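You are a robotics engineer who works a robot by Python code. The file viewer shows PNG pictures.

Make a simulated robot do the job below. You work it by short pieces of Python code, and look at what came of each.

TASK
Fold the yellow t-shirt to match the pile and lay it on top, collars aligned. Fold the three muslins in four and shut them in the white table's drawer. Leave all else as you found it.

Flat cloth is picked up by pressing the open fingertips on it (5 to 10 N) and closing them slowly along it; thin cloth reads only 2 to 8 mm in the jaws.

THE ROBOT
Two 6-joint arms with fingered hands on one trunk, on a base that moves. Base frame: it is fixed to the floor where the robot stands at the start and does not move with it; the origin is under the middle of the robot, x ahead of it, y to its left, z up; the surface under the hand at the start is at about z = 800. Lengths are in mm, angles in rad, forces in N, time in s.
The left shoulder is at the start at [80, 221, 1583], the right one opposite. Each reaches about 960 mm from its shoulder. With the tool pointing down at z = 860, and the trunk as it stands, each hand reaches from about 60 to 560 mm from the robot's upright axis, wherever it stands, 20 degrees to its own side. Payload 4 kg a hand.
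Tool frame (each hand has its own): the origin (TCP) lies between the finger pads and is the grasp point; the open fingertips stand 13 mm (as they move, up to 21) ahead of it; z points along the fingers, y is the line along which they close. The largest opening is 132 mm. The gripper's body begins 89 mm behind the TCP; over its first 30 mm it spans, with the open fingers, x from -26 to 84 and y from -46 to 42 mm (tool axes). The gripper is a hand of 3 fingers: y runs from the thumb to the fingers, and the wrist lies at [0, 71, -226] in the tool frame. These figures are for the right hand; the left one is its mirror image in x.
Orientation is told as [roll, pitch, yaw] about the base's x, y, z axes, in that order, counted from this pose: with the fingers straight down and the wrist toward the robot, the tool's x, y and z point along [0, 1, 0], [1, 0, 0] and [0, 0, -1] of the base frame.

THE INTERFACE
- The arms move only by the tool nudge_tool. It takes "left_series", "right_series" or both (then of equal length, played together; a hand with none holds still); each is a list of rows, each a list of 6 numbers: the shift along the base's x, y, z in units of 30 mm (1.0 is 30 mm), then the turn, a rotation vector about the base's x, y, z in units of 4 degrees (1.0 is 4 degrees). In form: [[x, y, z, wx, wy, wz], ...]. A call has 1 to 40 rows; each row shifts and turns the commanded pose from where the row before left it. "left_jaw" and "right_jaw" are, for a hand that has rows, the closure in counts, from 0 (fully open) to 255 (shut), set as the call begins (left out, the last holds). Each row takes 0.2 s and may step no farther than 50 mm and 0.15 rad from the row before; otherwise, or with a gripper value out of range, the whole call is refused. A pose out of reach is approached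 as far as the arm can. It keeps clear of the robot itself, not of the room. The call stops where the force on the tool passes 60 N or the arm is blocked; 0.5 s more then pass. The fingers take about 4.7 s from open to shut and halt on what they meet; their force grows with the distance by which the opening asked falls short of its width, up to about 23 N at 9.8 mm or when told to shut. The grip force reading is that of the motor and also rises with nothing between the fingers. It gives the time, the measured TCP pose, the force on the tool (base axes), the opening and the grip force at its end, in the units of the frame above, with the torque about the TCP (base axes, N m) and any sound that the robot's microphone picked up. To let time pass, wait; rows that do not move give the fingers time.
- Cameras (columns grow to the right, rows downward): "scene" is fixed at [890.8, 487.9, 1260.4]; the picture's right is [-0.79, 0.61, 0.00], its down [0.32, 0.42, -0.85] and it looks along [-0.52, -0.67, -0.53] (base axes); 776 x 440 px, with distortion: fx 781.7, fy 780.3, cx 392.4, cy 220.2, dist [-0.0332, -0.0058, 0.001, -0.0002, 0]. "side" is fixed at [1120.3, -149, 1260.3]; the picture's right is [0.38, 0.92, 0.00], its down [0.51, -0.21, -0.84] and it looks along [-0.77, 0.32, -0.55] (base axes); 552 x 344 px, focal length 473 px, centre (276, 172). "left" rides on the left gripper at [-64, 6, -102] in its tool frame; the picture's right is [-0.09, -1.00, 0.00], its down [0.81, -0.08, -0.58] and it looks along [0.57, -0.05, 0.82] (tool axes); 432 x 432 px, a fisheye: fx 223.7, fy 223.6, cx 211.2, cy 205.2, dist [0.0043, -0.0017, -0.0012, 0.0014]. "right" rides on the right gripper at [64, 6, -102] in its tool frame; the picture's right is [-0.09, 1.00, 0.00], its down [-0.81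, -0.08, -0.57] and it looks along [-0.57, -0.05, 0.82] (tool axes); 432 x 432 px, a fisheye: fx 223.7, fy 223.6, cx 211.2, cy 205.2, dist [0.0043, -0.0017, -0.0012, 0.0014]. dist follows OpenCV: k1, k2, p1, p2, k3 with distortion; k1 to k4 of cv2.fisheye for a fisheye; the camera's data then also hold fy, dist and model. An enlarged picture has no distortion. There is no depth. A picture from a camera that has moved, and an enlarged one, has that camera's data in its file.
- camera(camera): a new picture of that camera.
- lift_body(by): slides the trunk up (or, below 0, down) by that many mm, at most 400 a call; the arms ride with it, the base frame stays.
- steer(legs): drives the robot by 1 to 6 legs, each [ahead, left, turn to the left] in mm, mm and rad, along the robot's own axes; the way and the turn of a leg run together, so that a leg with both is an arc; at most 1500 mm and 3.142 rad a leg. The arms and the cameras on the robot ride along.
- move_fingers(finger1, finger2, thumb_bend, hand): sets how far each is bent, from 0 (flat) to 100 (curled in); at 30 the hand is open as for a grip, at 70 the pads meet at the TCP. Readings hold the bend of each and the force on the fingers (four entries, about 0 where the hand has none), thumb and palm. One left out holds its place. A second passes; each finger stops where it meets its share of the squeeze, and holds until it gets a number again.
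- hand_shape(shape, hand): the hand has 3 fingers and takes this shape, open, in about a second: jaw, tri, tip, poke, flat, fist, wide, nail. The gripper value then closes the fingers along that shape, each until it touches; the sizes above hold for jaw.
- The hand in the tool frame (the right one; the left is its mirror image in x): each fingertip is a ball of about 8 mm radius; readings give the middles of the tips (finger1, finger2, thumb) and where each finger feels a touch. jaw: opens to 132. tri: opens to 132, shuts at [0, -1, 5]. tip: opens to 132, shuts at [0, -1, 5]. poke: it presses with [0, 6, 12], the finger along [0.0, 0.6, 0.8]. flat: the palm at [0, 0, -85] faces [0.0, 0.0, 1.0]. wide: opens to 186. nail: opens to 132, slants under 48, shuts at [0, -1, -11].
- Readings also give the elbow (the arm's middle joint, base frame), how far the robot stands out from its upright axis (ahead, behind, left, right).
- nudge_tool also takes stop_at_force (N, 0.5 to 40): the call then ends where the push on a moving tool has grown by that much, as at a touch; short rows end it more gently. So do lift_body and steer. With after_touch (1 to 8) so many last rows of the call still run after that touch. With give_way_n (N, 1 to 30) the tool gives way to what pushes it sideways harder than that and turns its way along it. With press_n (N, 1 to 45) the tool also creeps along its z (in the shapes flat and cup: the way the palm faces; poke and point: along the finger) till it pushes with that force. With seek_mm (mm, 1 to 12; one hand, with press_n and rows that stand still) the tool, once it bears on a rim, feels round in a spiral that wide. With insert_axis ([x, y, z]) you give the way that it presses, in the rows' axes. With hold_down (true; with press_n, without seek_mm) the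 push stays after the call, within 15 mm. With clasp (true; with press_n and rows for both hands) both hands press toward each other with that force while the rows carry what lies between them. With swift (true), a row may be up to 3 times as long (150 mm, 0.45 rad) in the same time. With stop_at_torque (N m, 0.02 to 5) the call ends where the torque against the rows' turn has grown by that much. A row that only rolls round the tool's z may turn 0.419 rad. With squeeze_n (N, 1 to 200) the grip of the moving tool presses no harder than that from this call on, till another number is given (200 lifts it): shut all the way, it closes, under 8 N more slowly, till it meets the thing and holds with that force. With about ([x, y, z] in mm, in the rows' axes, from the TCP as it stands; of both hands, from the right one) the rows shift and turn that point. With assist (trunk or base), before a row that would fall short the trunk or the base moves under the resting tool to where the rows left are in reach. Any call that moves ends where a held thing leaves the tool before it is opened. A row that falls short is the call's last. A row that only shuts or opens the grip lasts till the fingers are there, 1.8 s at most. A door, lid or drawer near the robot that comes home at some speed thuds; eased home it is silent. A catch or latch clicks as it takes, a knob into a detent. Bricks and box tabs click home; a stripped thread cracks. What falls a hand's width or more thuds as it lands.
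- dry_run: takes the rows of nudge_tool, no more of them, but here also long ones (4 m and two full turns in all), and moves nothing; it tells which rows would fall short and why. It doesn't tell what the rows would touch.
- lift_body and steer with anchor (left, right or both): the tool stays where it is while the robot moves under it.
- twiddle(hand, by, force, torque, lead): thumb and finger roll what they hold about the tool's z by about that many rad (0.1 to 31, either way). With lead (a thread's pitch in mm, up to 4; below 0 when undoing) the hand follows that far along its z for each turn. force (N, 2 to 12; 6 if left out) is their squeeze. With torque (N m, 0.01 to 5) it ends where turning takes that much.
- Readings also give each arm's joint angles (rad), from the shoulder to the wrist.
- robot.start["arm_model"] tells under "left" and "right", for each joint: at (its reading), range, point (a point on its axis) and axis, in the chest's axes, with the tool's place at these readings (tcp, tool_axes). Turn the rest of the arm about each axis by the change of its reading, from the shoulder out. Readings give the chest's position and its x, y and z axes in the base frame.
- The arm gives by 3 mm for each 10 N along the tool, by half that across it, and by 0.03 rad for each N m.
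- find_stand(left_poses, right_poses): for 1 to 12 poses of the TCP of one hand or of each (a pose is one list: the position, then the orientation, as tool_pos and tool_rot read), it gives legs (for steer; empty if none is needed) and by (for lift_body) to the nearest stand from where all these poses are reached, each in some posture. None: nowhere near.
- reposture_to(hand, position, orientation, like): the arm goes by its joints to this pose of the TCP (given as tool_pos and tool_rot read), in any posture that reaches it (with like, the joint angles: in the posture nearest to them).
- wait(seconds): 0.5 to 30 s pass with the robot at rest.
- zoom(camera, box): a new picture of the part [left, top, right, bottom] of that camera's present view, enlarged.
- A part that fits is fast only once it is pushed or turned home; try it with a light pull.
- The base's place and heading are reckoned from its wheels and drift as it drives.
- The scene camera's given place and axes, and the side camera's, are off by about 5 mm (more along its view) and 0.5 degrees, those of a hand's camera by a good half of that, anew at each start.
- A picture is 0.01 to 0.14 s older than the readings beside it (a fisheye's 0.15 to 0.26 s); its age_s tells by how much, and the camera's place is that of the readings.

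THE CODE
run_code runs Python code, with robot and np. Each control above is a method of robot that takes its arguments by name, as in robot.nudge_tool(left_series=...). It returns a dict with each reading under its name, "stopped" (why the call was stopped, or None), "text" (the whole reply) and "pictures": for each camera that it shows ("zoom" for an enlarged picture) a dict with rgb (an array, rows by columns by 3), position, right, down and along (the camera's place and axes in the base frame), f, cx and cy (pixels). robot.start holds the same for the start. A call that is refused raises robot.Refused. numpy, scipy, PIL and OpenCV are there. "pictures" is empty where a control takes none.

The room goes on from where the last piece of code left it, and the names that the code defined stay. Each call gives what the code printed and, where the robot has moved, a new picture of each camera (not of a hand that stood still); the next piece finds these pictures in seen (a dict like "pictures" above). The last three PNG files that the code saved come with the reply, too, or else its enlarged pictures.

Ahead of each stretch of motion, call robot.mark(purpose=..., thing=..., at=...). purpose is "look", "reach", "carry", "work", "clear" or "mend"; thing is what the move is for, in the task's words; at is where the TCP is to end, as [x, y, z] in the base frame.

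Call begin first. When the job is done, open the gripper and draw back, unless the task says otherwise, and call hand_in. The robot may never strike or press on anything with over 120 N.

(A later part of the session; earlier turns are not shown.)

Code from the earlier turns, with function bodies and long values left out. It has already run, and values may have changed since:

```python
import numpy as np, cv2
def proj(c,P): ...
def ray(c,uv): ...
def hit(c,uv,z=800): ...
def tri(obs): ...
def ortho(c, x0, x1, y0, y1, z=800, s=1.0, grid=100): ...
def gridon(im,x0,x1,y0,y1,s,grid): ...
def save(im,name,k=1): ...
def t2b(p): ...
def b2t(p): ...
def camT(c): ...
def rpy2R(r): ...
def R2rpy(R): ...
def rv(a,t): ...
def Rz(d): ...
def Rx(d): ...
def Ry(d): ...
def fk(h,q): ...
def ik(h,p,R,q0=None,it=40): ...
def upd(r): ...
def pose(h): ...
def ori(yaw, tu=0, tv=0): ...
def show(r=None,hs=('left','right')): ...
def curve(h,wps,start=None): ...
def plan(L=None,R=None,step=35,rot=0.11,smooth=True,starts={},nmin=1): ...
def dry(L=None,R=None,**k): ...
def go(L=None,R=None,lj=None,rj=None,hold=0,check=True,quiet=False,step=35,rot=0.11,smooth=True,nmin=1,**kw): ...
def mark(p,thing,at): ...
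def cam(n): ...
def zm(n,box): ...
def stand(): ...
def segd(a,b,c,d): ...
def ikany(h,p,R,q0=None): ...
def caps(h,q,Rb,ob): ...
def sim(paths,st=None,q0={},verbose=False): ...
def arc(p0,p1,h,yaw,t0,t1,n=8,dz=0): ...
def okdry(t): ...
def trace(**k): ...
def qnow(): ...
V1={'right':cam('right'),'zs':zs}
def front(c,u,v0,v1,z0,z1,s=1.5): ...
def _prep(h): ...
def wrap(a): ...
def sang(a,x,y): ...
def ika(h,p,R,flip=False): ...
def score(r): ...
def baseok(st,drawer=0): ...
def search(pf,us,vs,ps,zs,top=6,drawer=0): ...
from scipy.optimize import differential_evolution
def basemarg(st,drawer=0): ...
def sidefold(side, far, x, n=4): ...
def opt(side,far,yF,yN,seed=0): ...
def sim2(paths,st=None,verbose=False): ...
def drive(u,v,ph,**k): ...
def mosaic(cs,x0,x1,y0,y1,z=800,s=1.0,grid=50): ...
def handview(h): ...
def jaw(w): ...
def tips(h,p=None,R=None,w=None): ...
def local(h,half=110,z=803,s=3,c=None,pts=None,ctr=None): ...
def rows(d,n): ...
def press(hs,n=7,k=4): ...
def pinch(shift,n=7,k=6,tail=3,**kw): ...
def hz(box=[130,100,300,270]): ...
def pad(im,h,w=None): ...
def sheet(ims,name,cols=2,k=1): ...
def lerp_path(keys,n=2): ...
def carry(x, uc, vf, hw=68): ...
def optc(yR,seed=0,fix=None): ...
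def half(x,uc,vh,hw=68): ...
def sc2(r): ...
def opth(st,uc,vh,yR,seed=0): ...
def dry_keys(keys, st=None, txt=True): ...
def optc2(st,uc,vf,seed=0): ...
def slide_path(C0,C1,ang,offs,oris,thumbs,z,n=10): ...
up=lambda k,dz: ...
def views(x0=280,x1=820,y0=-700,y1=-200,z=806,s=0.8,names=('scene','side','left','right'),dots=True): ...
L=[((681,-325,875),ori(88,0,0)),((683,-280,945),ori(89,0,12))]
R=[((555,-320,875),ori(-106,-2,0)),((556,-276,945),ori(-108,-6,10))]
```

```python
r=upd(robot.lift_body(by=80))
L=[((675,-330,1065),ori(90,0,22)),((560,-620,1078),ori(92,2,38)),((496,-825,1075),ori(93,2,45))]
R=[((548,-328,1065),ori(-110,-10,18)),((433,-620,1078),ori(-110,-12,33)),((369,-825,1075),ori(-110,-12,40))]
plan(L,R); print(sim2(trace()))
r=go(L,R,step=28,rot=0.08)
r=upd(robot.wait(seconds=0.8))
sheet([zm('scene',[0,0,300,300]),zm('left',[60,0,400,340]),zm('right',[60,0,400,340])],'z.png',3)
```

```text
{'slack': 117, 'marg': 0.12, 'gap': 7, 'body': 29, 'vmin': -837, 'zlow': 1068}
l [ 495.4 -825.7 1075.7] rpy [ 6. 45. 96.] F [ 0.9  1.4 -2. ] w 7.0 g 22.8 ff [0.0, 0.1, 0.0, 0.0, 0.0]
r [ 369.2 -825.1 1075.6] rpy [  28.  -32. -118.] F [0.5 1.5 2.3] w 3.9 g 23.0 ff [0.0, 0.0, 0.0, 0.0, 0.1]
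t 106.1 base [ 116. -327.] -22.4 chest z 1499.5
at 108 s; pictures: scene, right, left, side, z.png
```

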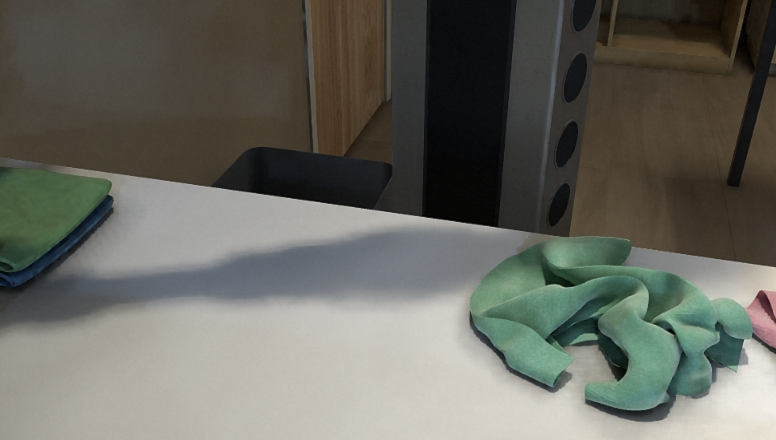

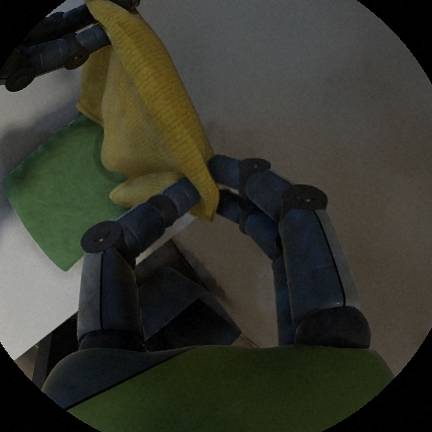

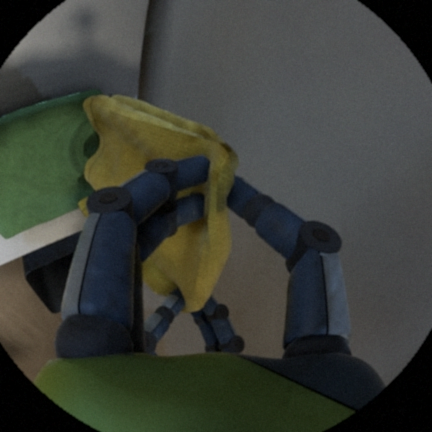

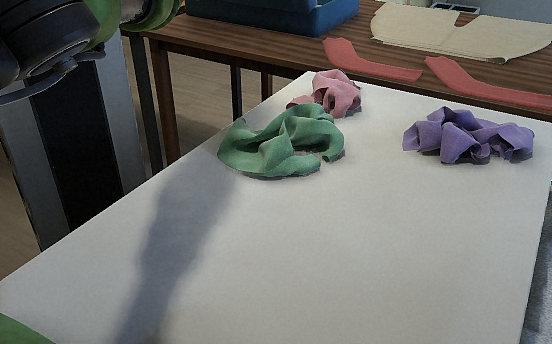

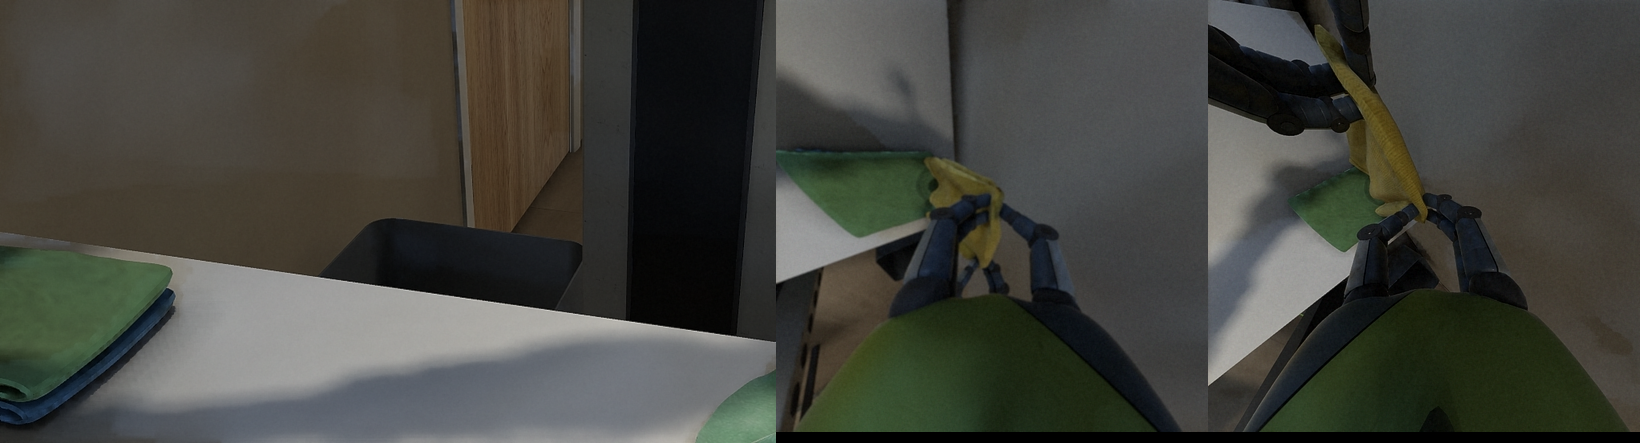

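```python
A=zm('left',[50,70,200,240]); B=zm('right',[50,50,220,230])
def gam(im,g=0.7): return (255*(im/255.)**g).astype(np.uint8)
sheet([gam(A['rgb']),gam(B['rgb'])],'z.png',2,2)
sheet([gam(ortho(c,280,600,-950,-630,z,1.6,50)) for z in (830,865) for c in (A,B)],'o.png',4,0.8)
```

```text
at 108 s; pictures: z.png, o.png
```

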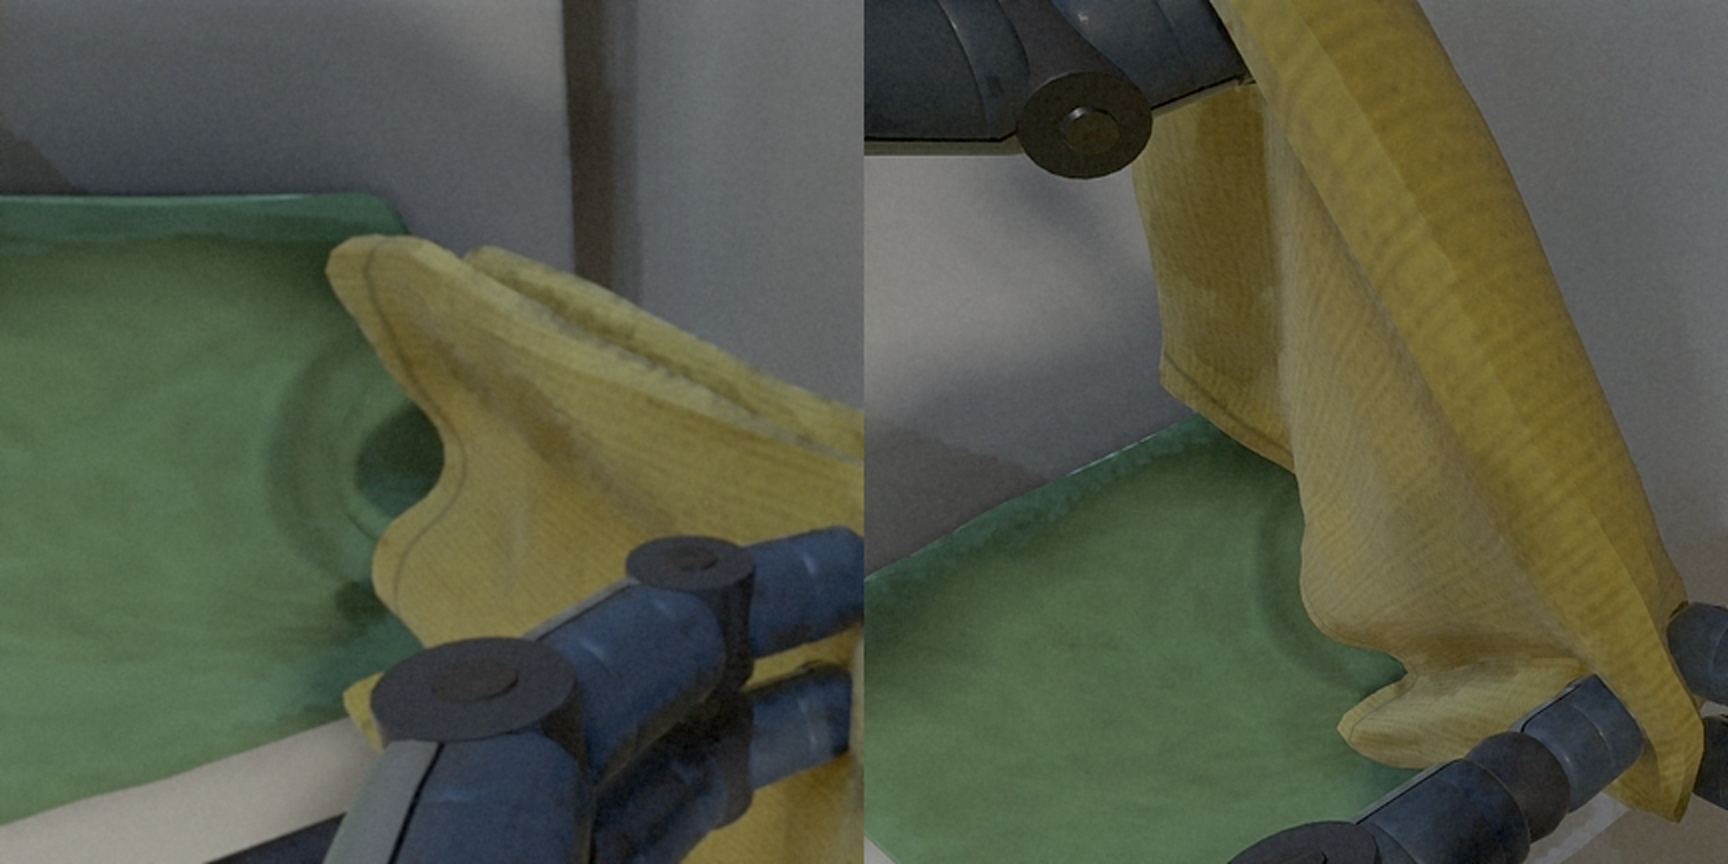

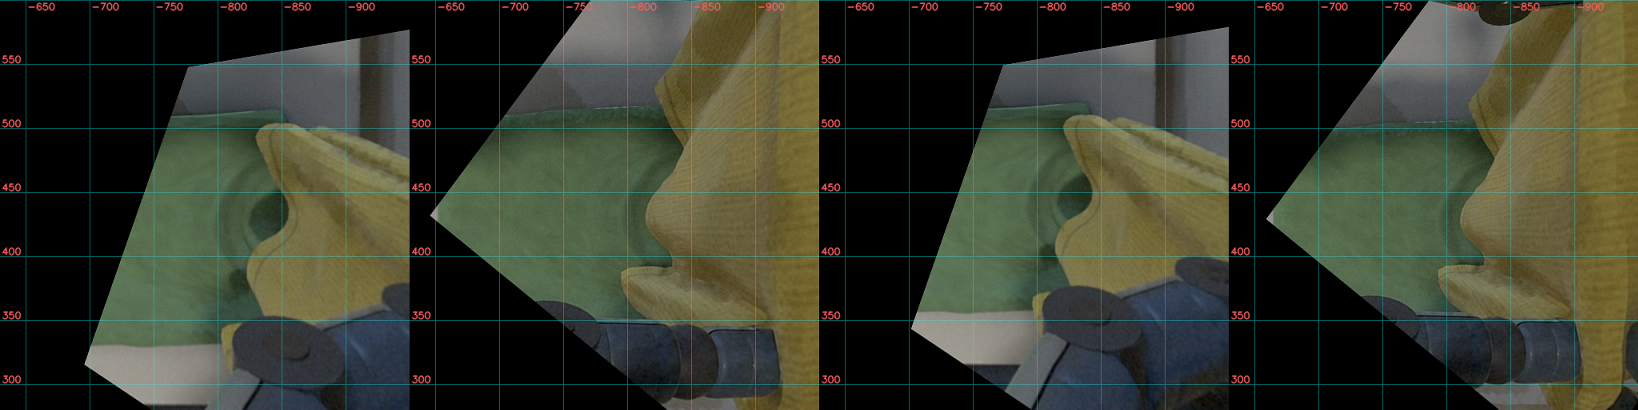

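```python
path=[(-860,1045),(-845,1020),(-798,992),(-745,943),(-700,895),(-674,866)]
tl=[45,45,45,45,42,40]
L=[((495,v,z),ori(92,2+ (6 if i>3 else 0),t)) for i,((v,z),t) in enumerate(zip(path,tl))]
R=[((369,v,z),ori(-110+(6 if i>3 else 0),-12+(6 if i>3 else 0),40)) for i,(v,z) in enumerate(path)]
plan(L,R); print(sim2(trace()))
r=go(L,R,step=15,rot=0.08)
A=zm('left',[150,30,400,280]); B=zm('right',[150,0,400,250])
sheet([gam(A['rgb']),gam(B['rgb']),zm('scene',[0,120,240,320])],'z.png',3)
sheet([gam(mosaic(handview(h)[::-1],280,600,-950,-580,845,1.8)) for h in ('left','right')],'o.png')
```

```text
{'slack': 71, 'marg': 0.18, 'gap': 17, 'body': 21, 'vmin': -869, 'zlow': 905}
l [ 495.1 -673.5  867. ] rpy [11. 39. 96.] F [ 1.   0.8 -0.9] w 7.0 g 23.3 ff [0.1, 0.0, 0.0, 0.1, 0.1]
r [ 368.8 -674.2  866.3] rpy [  18.  -37. -110.] F [0.9 1.1 3.1] w 3.9 g 23.4 ff [0.0, 0.0, 0.0, 0.0, 0.1]
t 112.5 base [ 116. -327.] -22.4 chest z 1499.6
at 113 s; pictures: scene, right, left, side, z.png, o.png
```

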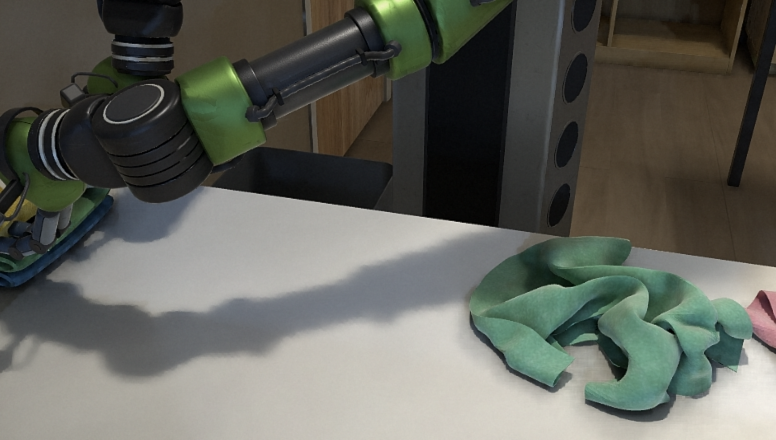

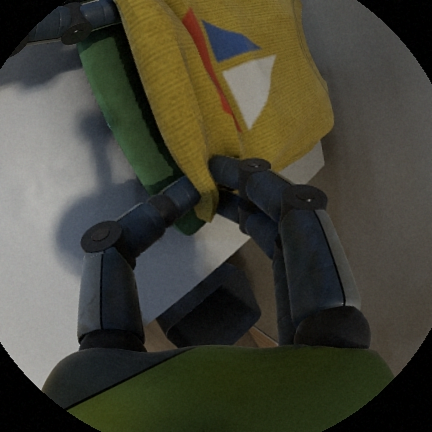

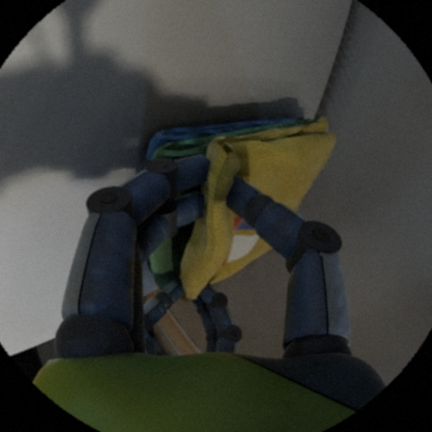

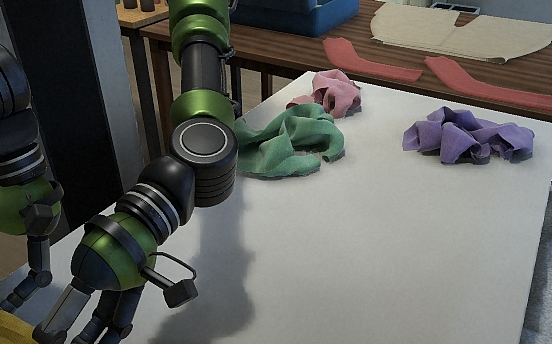

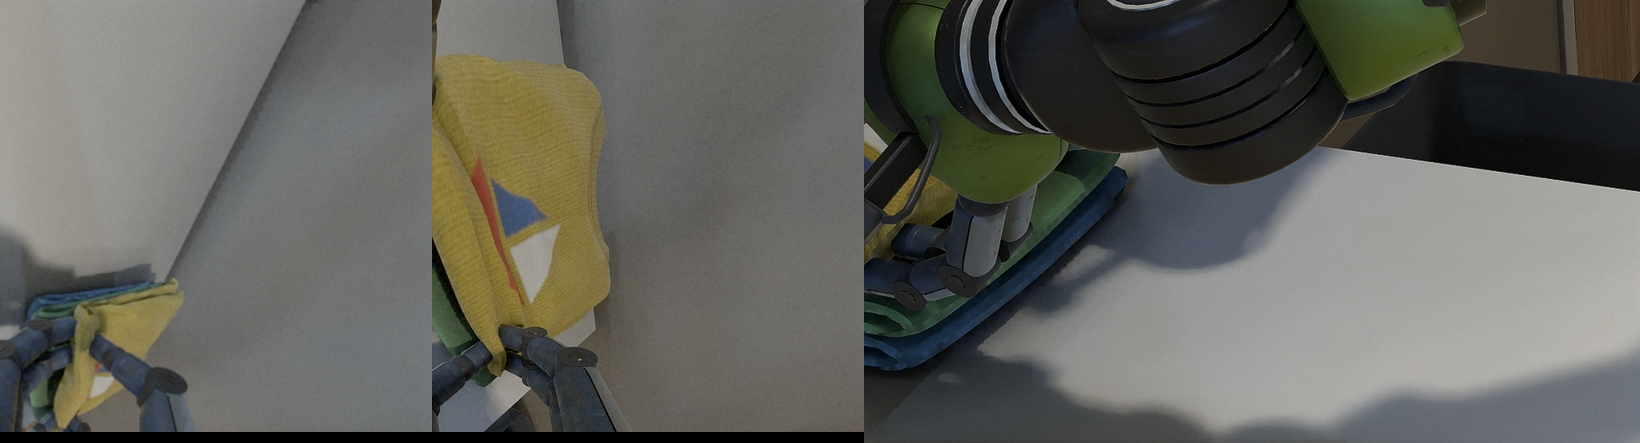

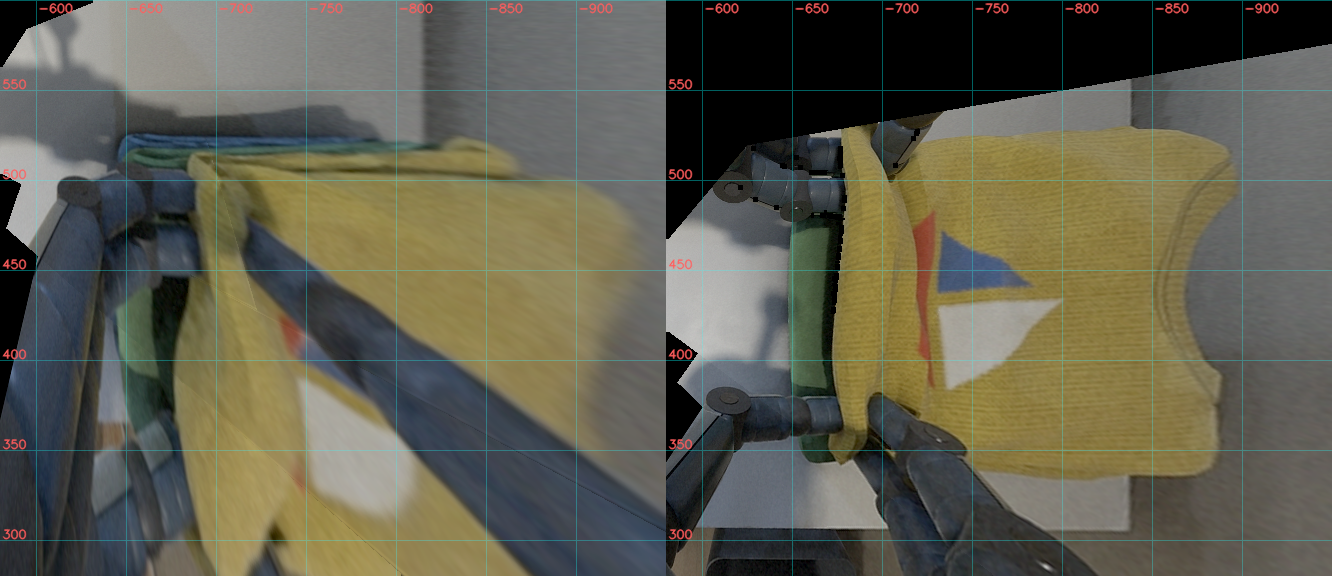

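```python
r=go([((494,-658,861),None)],[((368,-658,861),None)],step=8,quiet=True)
mark('clear','yellow t-shirt',(494,-590,920))
r=go([((494,-657,862),None)],[((368,-657,862),None)],lj=jaw(28),rj=jaw(26),nmin=2,hold=2,quiet=True)
L=[((494,-632,864),None),((500,-600,890),ori(92,4,25)),((510,-600,960),ori(90,0,10))]
R=[((368,-632,864),None),((366,-600,890),ori(-104,-8,22)),((362,-610,960),ori(-100,-12,0))]
plan(L,R); print(sim2(trace()))
r=go(L,R,step=20,rot=0.1)
sheet([gam(zm('left',[220,80,420,280])['rgb']),gam(zm('right',[220,20,420,220])['rgb']),zm('scene',[0,120,240,320])],'z.png',3)
sheet([gam(mosaic(handview(h)[::-1],280,600,-950,-580,850,1.8)) for h in ('left','right')],'o.png')
```

```text
{'slack': 76, 'marg': 0.18, 'gap': 16, 'body': 30, 'vmin': -742, 'zlow': 900}
l [ 509.6 -599.7  960. ] rpy [-0. 10. 90.] F [ 0.9  0.3 -0.3] w 27.8 g 0.0 ff [0.1, 0.0, 0.0, 0.1, 0.0]
r [ 362.1 -609.5  960.3] rpy [  12.    2. -100.] F [-0.7  1.1 -0.5] w 25.5 g 0.0 ff [0.0, 0.1, 0.0, 0.1, 0.0]
t 118.8 base [ 116. -327.] -22.4 chest z 1499.6
at 119 s; pictures: scene, right, left, side, z.png, o.png
```

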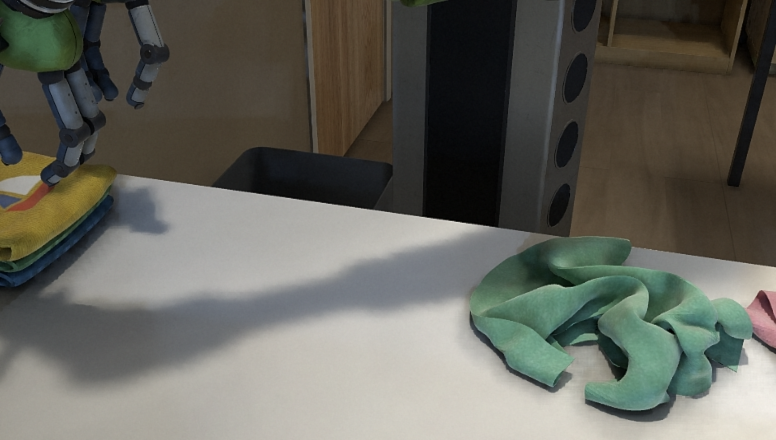

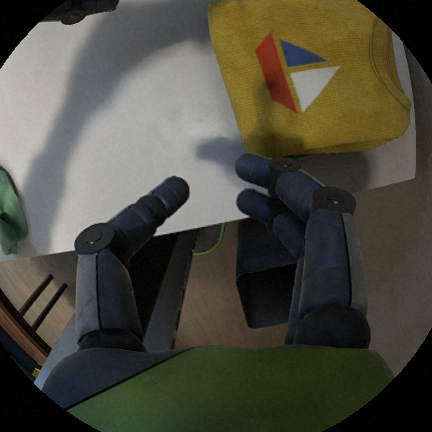

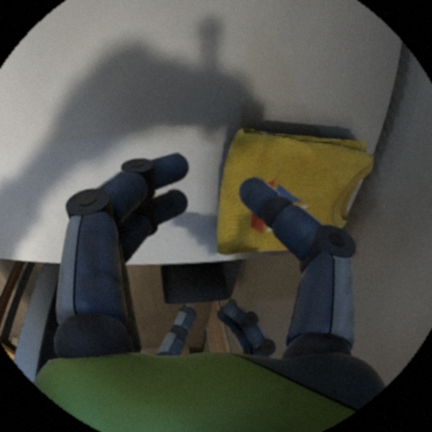

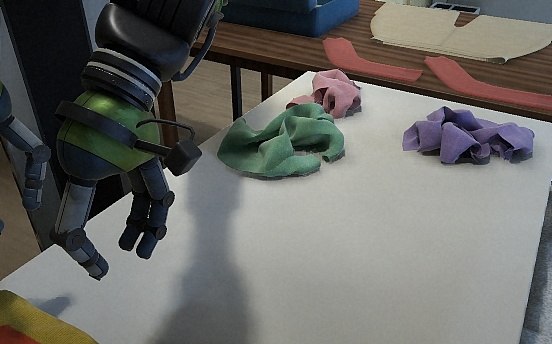

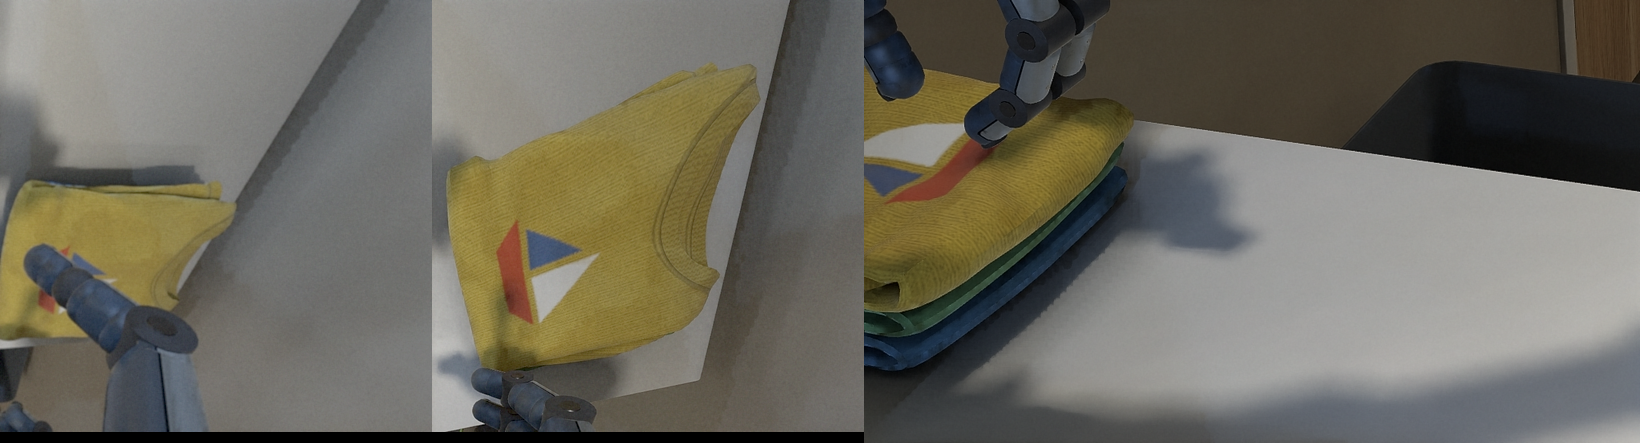

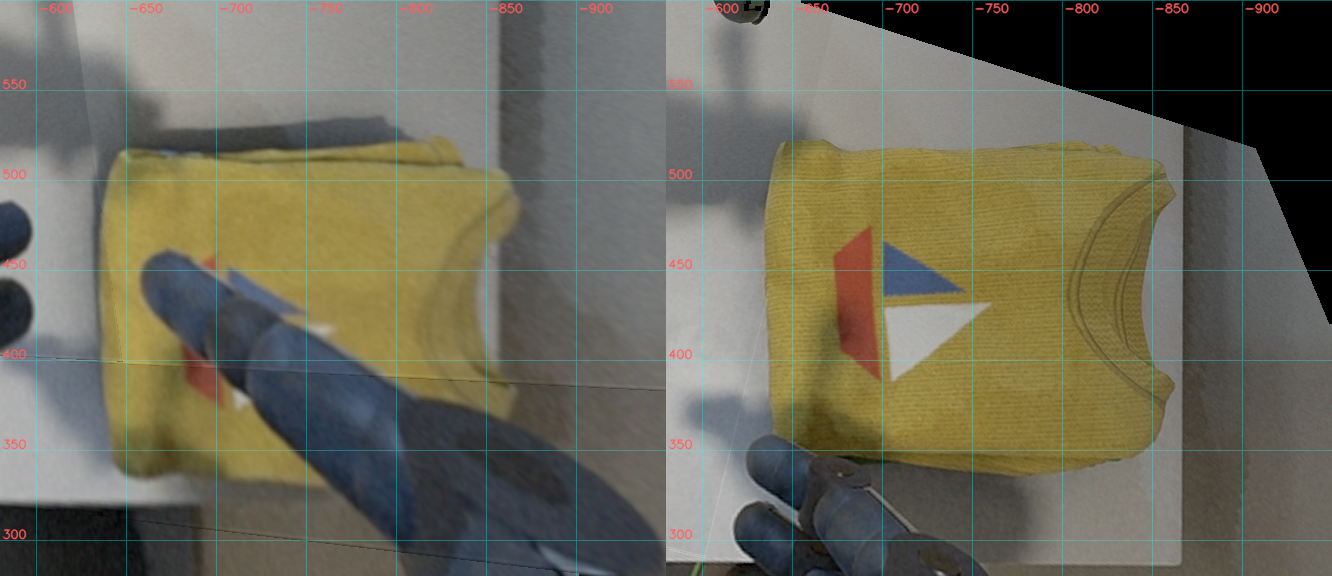

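```python
G1=zm('scene',[460,225,776,425]); G2=zm('side',[205,90,355,190])
sheet([G1],'z1.png',1,2); sheet([G2,zm('side',[395,95,545,175]),zm('side',[275,60,375,125])],'z2.png',2,1.5)
```

```text
at 119 s; pictures: z1.png, z2.png
```

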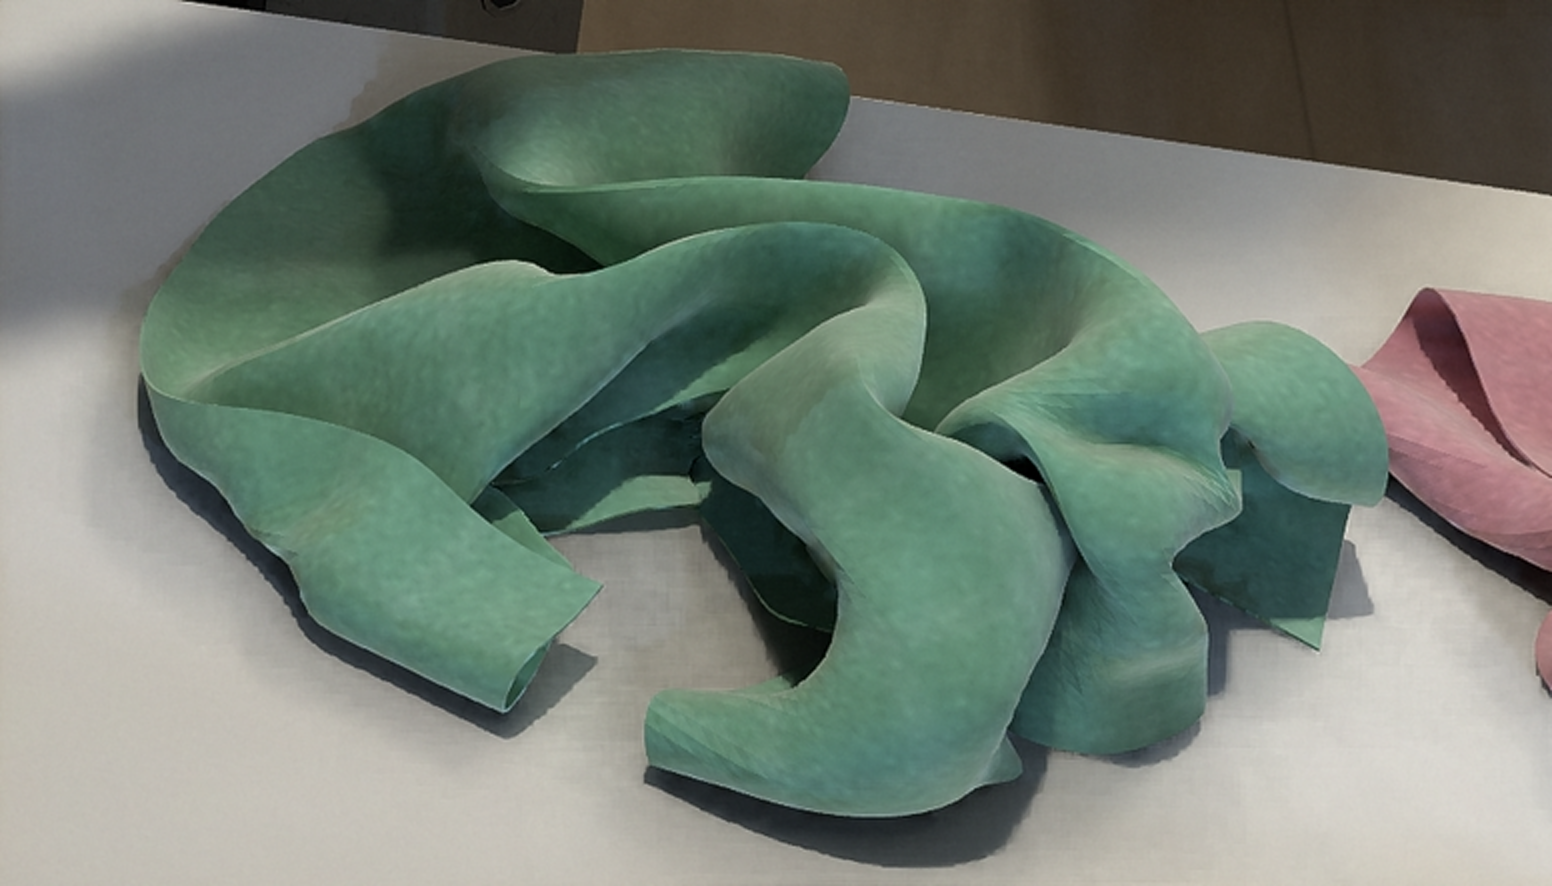

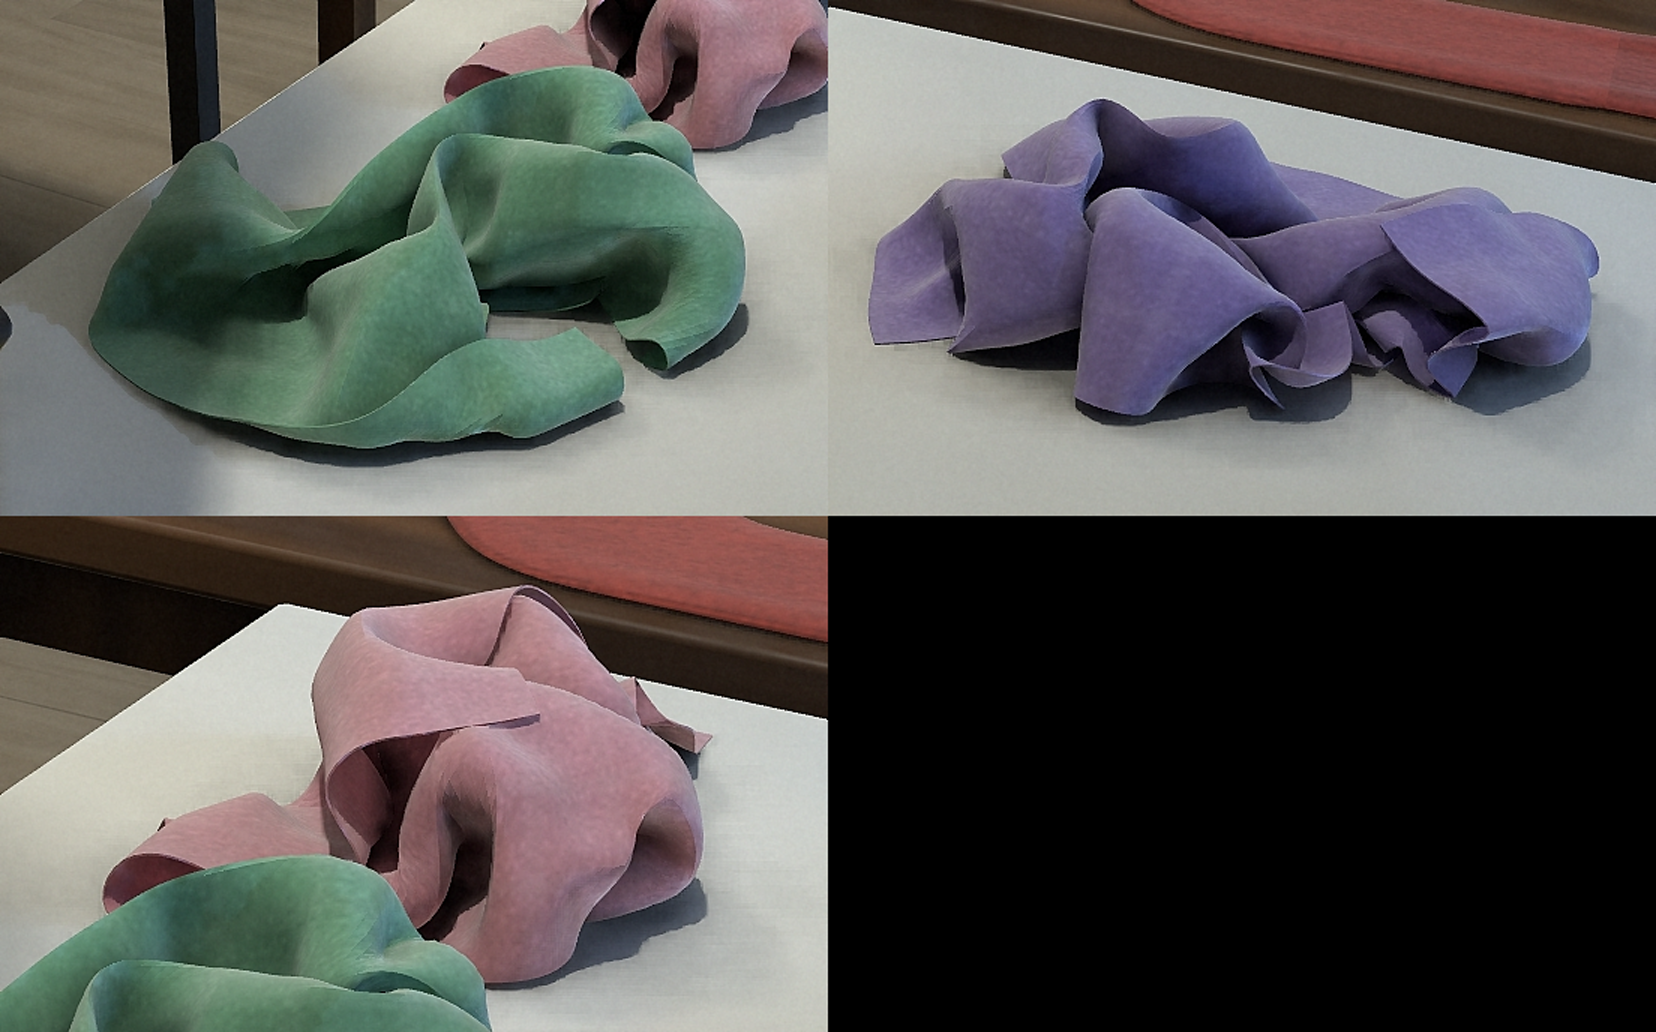

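```python
def T(*obs):
    P,e=tri(list(obs)); print(P.round(),e); return P
A_=T((G1,(301,293.5)),(G2,(577/1.5,328/1.5)))
T((G1,(252.5,356)),(G2,(622/1.5,400/1.5)))
T((G1,(325,380)),(G2,(665/1.5,370/1.5)))
T((G1,(424,40)),(G2,(225/1.5,143/1.5)),(camT(robot.start['pictures']['scene']),(630,243)))
print('C',hit(V1['handle'],((1186-864)/2,277/2),802).round(), 'D',hit(G1,(660,325),802).round())
sheet([ortho(V1['zs'][0],240,560,-260,100,805,2,50),ortho(G1,240,560,-260,100,815,2,50)],'o.png')
```

```text
[ 488. -129.  817.] [1.1, 1.1]
[ 513. -143.  804.] [0.7, 0.7]
[ 517. -116.  802.] [0.9, 0.9]
[311. -88. 827.] [0.5, 0.5, 0.6]
C [ 273. -110.  802.] D [454.   7. 802.]
at 119 s; pictures: o.png
```

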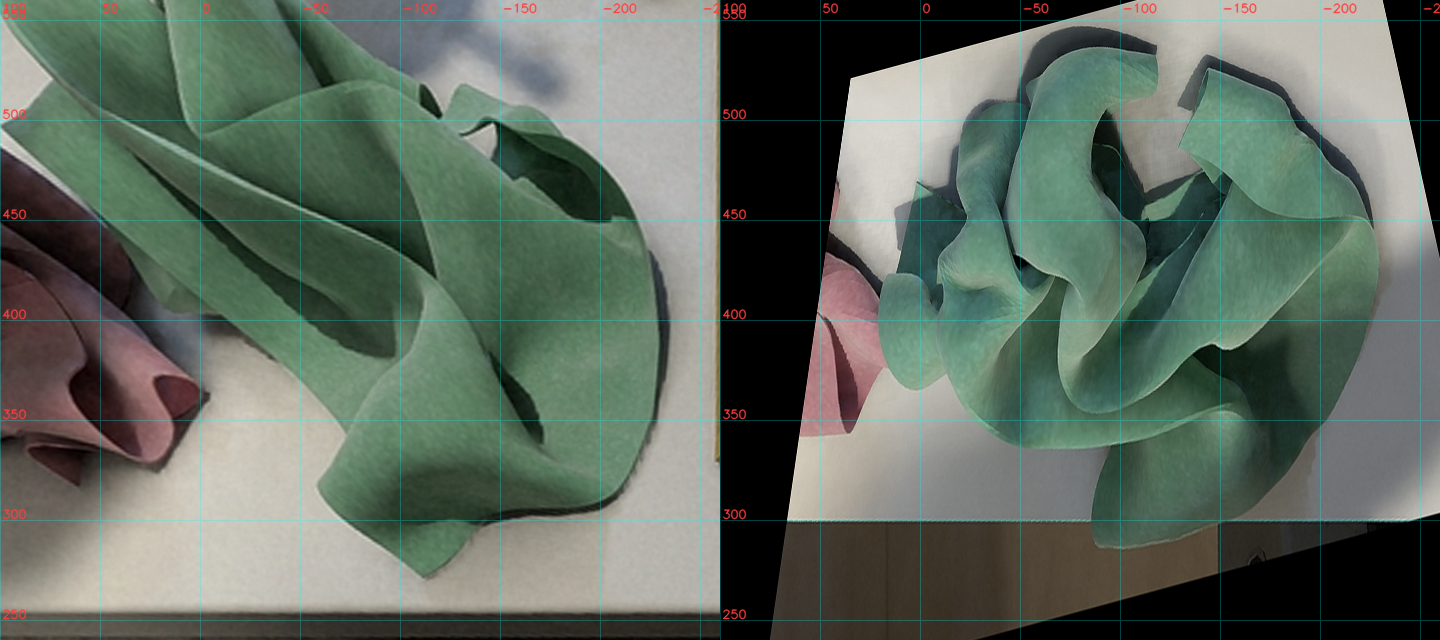

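```python
def drape(vc,hw,uF,x,W=350):
    # x: lean outward (hang), lean u (hang), yaw offset(hang), lean outward(mid), lean u(mid), yawoff(mid), lean out(end), lean u(end), yawoff(end)
    o={}
    for h,s in (('left',1),('right',-1)):
        O=lambda k: ori(s*(90+x[k+2]),x[k+1],s*x[k])
        o[h]=lerp_path([((uF+W/2+90,vc+s*hw,815+W+20),O(0)),((uF+W/2-20,vc+s*hw,800+W-15),O(0)),((uF,vc+s*hw,800+W/2),O(3)),((uF+W/2-15,vc+s*hw,825),O(6))],2)
    return o
GL=((293,-120,816),ori(135)); GR=((485,-140,822),ori(-90,0,25))
def optg(seed=0):
    def f(z):
        st=z[:4]; r=sim2(drape(-385,165,310,z[4:]),st); g=sim2({'left':[GL],'right':[GR]},st)
        return -min(sc2(r),sc2(g),1+basemarg(st)/30)+0.001*np.abs(z[4:]-[30,-20,0,20,0,0,20,15,0]).sum()
    b=[(-20,160),(-420,-200),(-30,40),(1400,1583)]+[(0,60),(-50,10),(-40,40)]+[(0,50),(-30,20),(-40,40)]+[(0,40),(-10,30),(-40,40)]
    r=differential_evolution(f,b,popsize=4,maxiter=40,seed=seed,polish=False,tol=0); z=r.x
    print(round(r.fun,2),z.round().astype(int).tolist(),sim2(drape(-385,165,310,z[4:]),z[:4]),sim2({'left':[GL],'right':[GR]},z[:4]),basemarg(z[:4]))
optg(0);optg(1)
```

```text
-0.51 [4, -230, -8, 1479, 41, -45, 35, 5, -1, 36, 11, -5, -2] {'slack': 87, 'marg': 0.12, 'gap': 256, 'body': 15, 'vmin': -780, 'zlow': 890} {'slack': 20, 'marg': 0.51, 'gap': 76, 'body': 60, 'vmin': -514, 'zlow': 878} 68.98164387517875
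-0.65 [-12, -216, -10, 1458, 42, -46, 11, 14, -11, 38, 20, 15, 15] {'slack': 23, 'marg': 0.12, 'gap': 259, 'body': 19, 'vmin': -795, 'zlow': 875} {'slack': 23, 'marg': 0.42, 'gap': 75, 'body': 60, 'vmin': -503, 'zlow': 878} 82.72800074074325
at 119 s; pictures: none, as the robot has not moved
```

```python
mark('reach','green muslin, two corners',(293,-120,875))
r=drive(15,-222,-5)
L=[((430,-160,950),ori(110,0,5)),((296,-116,880),ori(135))]
R=[((400,-370,950),ori(-95,-5,5)),((485,-145,885),ori(-90,0,22))]
plan(L,R); print(sim2(trace()))
r=go(L,R,lj=jaw(26),rj=jaw(26))
sheet([local('left'),local('right',z=817),zm('left',[100,60,330,290]),zm('right',[100,60,330,290])],'o.png')
```

```text
l [ 472.9 -363.8  959.2] rpy [ -0.  10. 107.] F [ 0.5  0.8 -0.3] w 27.8 g 0.1 ff [0.0, 0.1, 0.1, 0.0, 0.1]
r [ 335.2 -417.   960. ] rpy [ 12.   2. -82.] F [-1.   0.7  0.2] w 25.5 g 0.0 ff [0.0, 0.0, 0.1, 0.0, 0.0]
t 121.0 base [  16. -220.] -5.3 chest z 1499.5 
{'slack': 76, 'marg': 0.18, 'gap': 42, 'body': 30, 'vmin': -563, 'zlow': 944}
l [ 295.8 -113.9  880.5] rpy [ -0.   0. 135.] F [ 0.2  0.3 -0.1] w 26.0 g 0.1 ff [0.0, 0.1, 0.0, 0.0, 0.0]
r [ 485.2 -144.2  884.4] rpy [  0. -22. -90.] F [-0.1  0.6  1.2] w 25.5 g 0.0 ff [0.0, 0.1, 0.0, 0.0, 0.0]
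t 125.1 base [  16. -221.] -5.3 chest z 1499.5
at 125 s; pictures: scene, right, left, side, o.png
```

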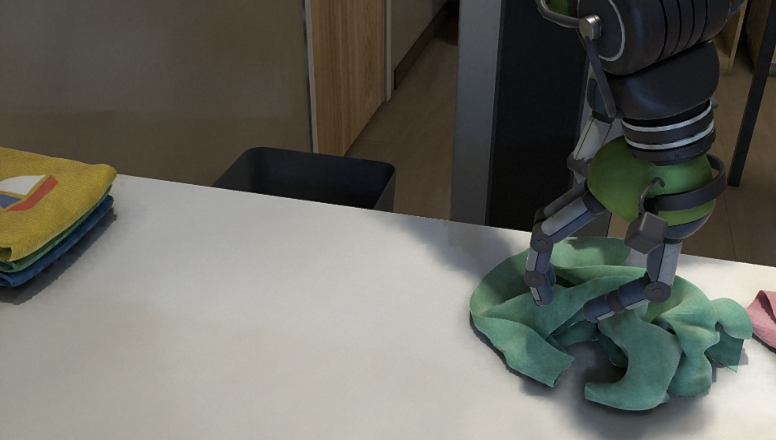

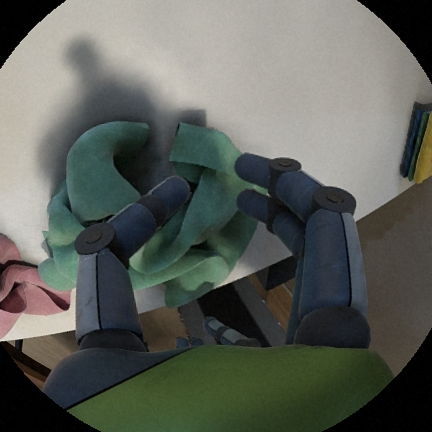

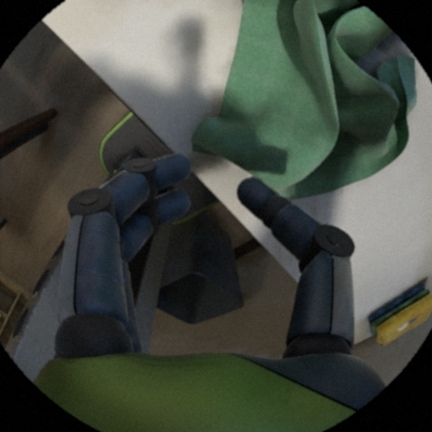

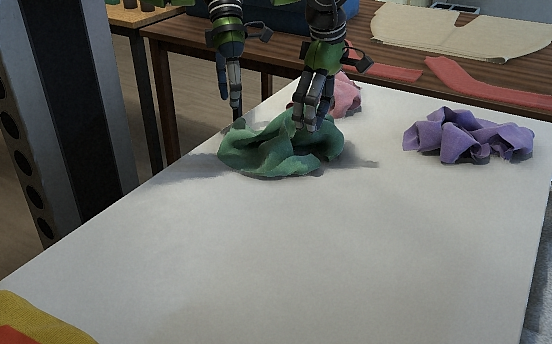

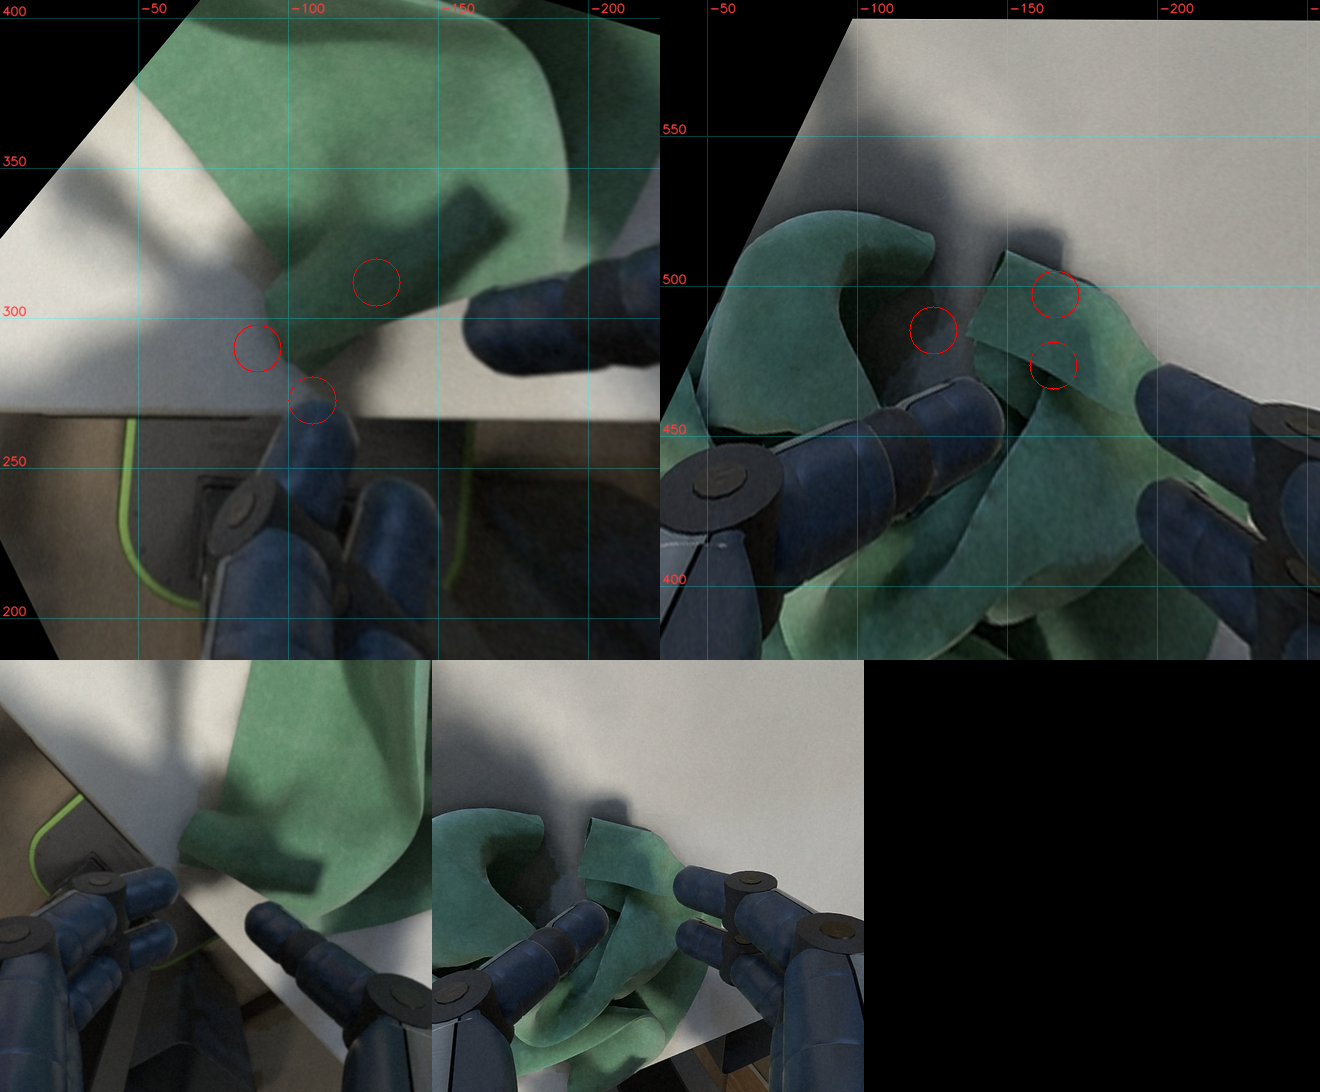

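```python
OR=ori(-106,10,34)
L=[((294,-119,850),ori(135)),((293,-120,820),None)]
R=[((493,-138,850),OR),((491,-145,826),OR)]
plan(L,R); print(sim2(trace()))
r=go(L,R,step=14)
r=go(R=[((488,-155,826),None)],step=6,quiet=True)
sheet([zm('scene',[500,300,660,420]),zm('right',[130,100,300,270]),zm('left',[130,100,300,270])],'z.png',3)
```

```text
{'slack': -9, 'marg': 0.36, 'gap': 73, 'body': 55, 'vmin': -503, 'zlow': 872}
DRY: right hand would fall short: row 5 (row 5: the arm is stretched; short by 7.0 mm and 0.0 rad; the last pose is in reach with the trunk moved by -150.0 mm; with assist the robot looks for a place from which the rows are in reach)
left fingertips at the last pose, as now bent (base frame): [[287.0, 94.0, 815.0], [284.0, 70.0, 815.0], [328.0, 76.0, 816.0]]
right fingertips at the last pose, as now bent (base frame): [[497.0, 164.0, 835.0], [475.0, 155.0, 835.0], [473.0, 193.0, 811.0]]
Traceback (most recent call last):
  File "code59", line 6, in <module>
    r=go(L,R,step=14)
RuntimeError: dry run
at 125 s; pictures: scene, side
```

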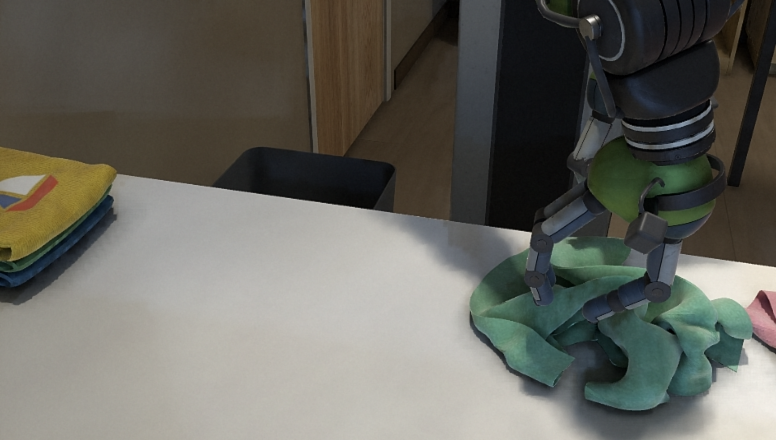

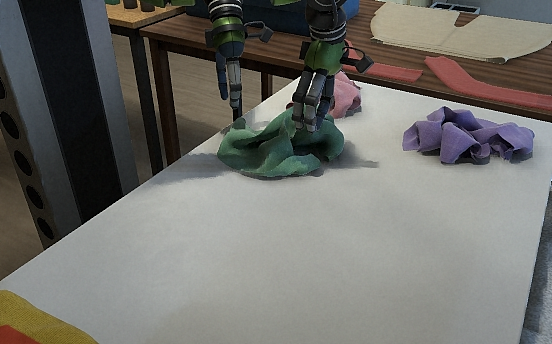

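```python
r=upd(robot.lift_body(by=-30))
OR=ori(-104,6,34)
L=[((294,-119,836),ori(135)),((293,-120,820),None)]
R=[((493,-138,845),OR),((491,-145,826),OR)]
plan(L,R); print(sim2(trace()))
r=go(L,R,step=14)
r=go(R=[((488,-155,826),None)],step=6,quiet=True)
sheet([zm('scene',[500,300,660,420]),zm('right',[130,100,300,270]),zm('left',[130,100,300,270])],'z.png',3)
```

```text
{'slack': 19, 'marg': 0.35, 'gap': 69, 'body': 55, 'vmin': -503, 'zlow': 873}
l [ 292.1 -120.6  820.1] rpy [  0.   0. 135.] F [0.9 0.9 0.4] w 26.0 g 0.0 ff [0.0, 0.0, 0.0, 0.1, 0.0]
r [ 489.7 -144.9  825.7] rpy [   3.  -34. -105.] F [0.2 1.  2.9] w 27.3 g 0.1 ff [0.0, 0.0, 0.0, 0.0, 0.8]
t 128.4 base [  16. -221.] -5.3 chest z 1469.6
at 129 s; pictures: scene, right, left, side, z.png
```

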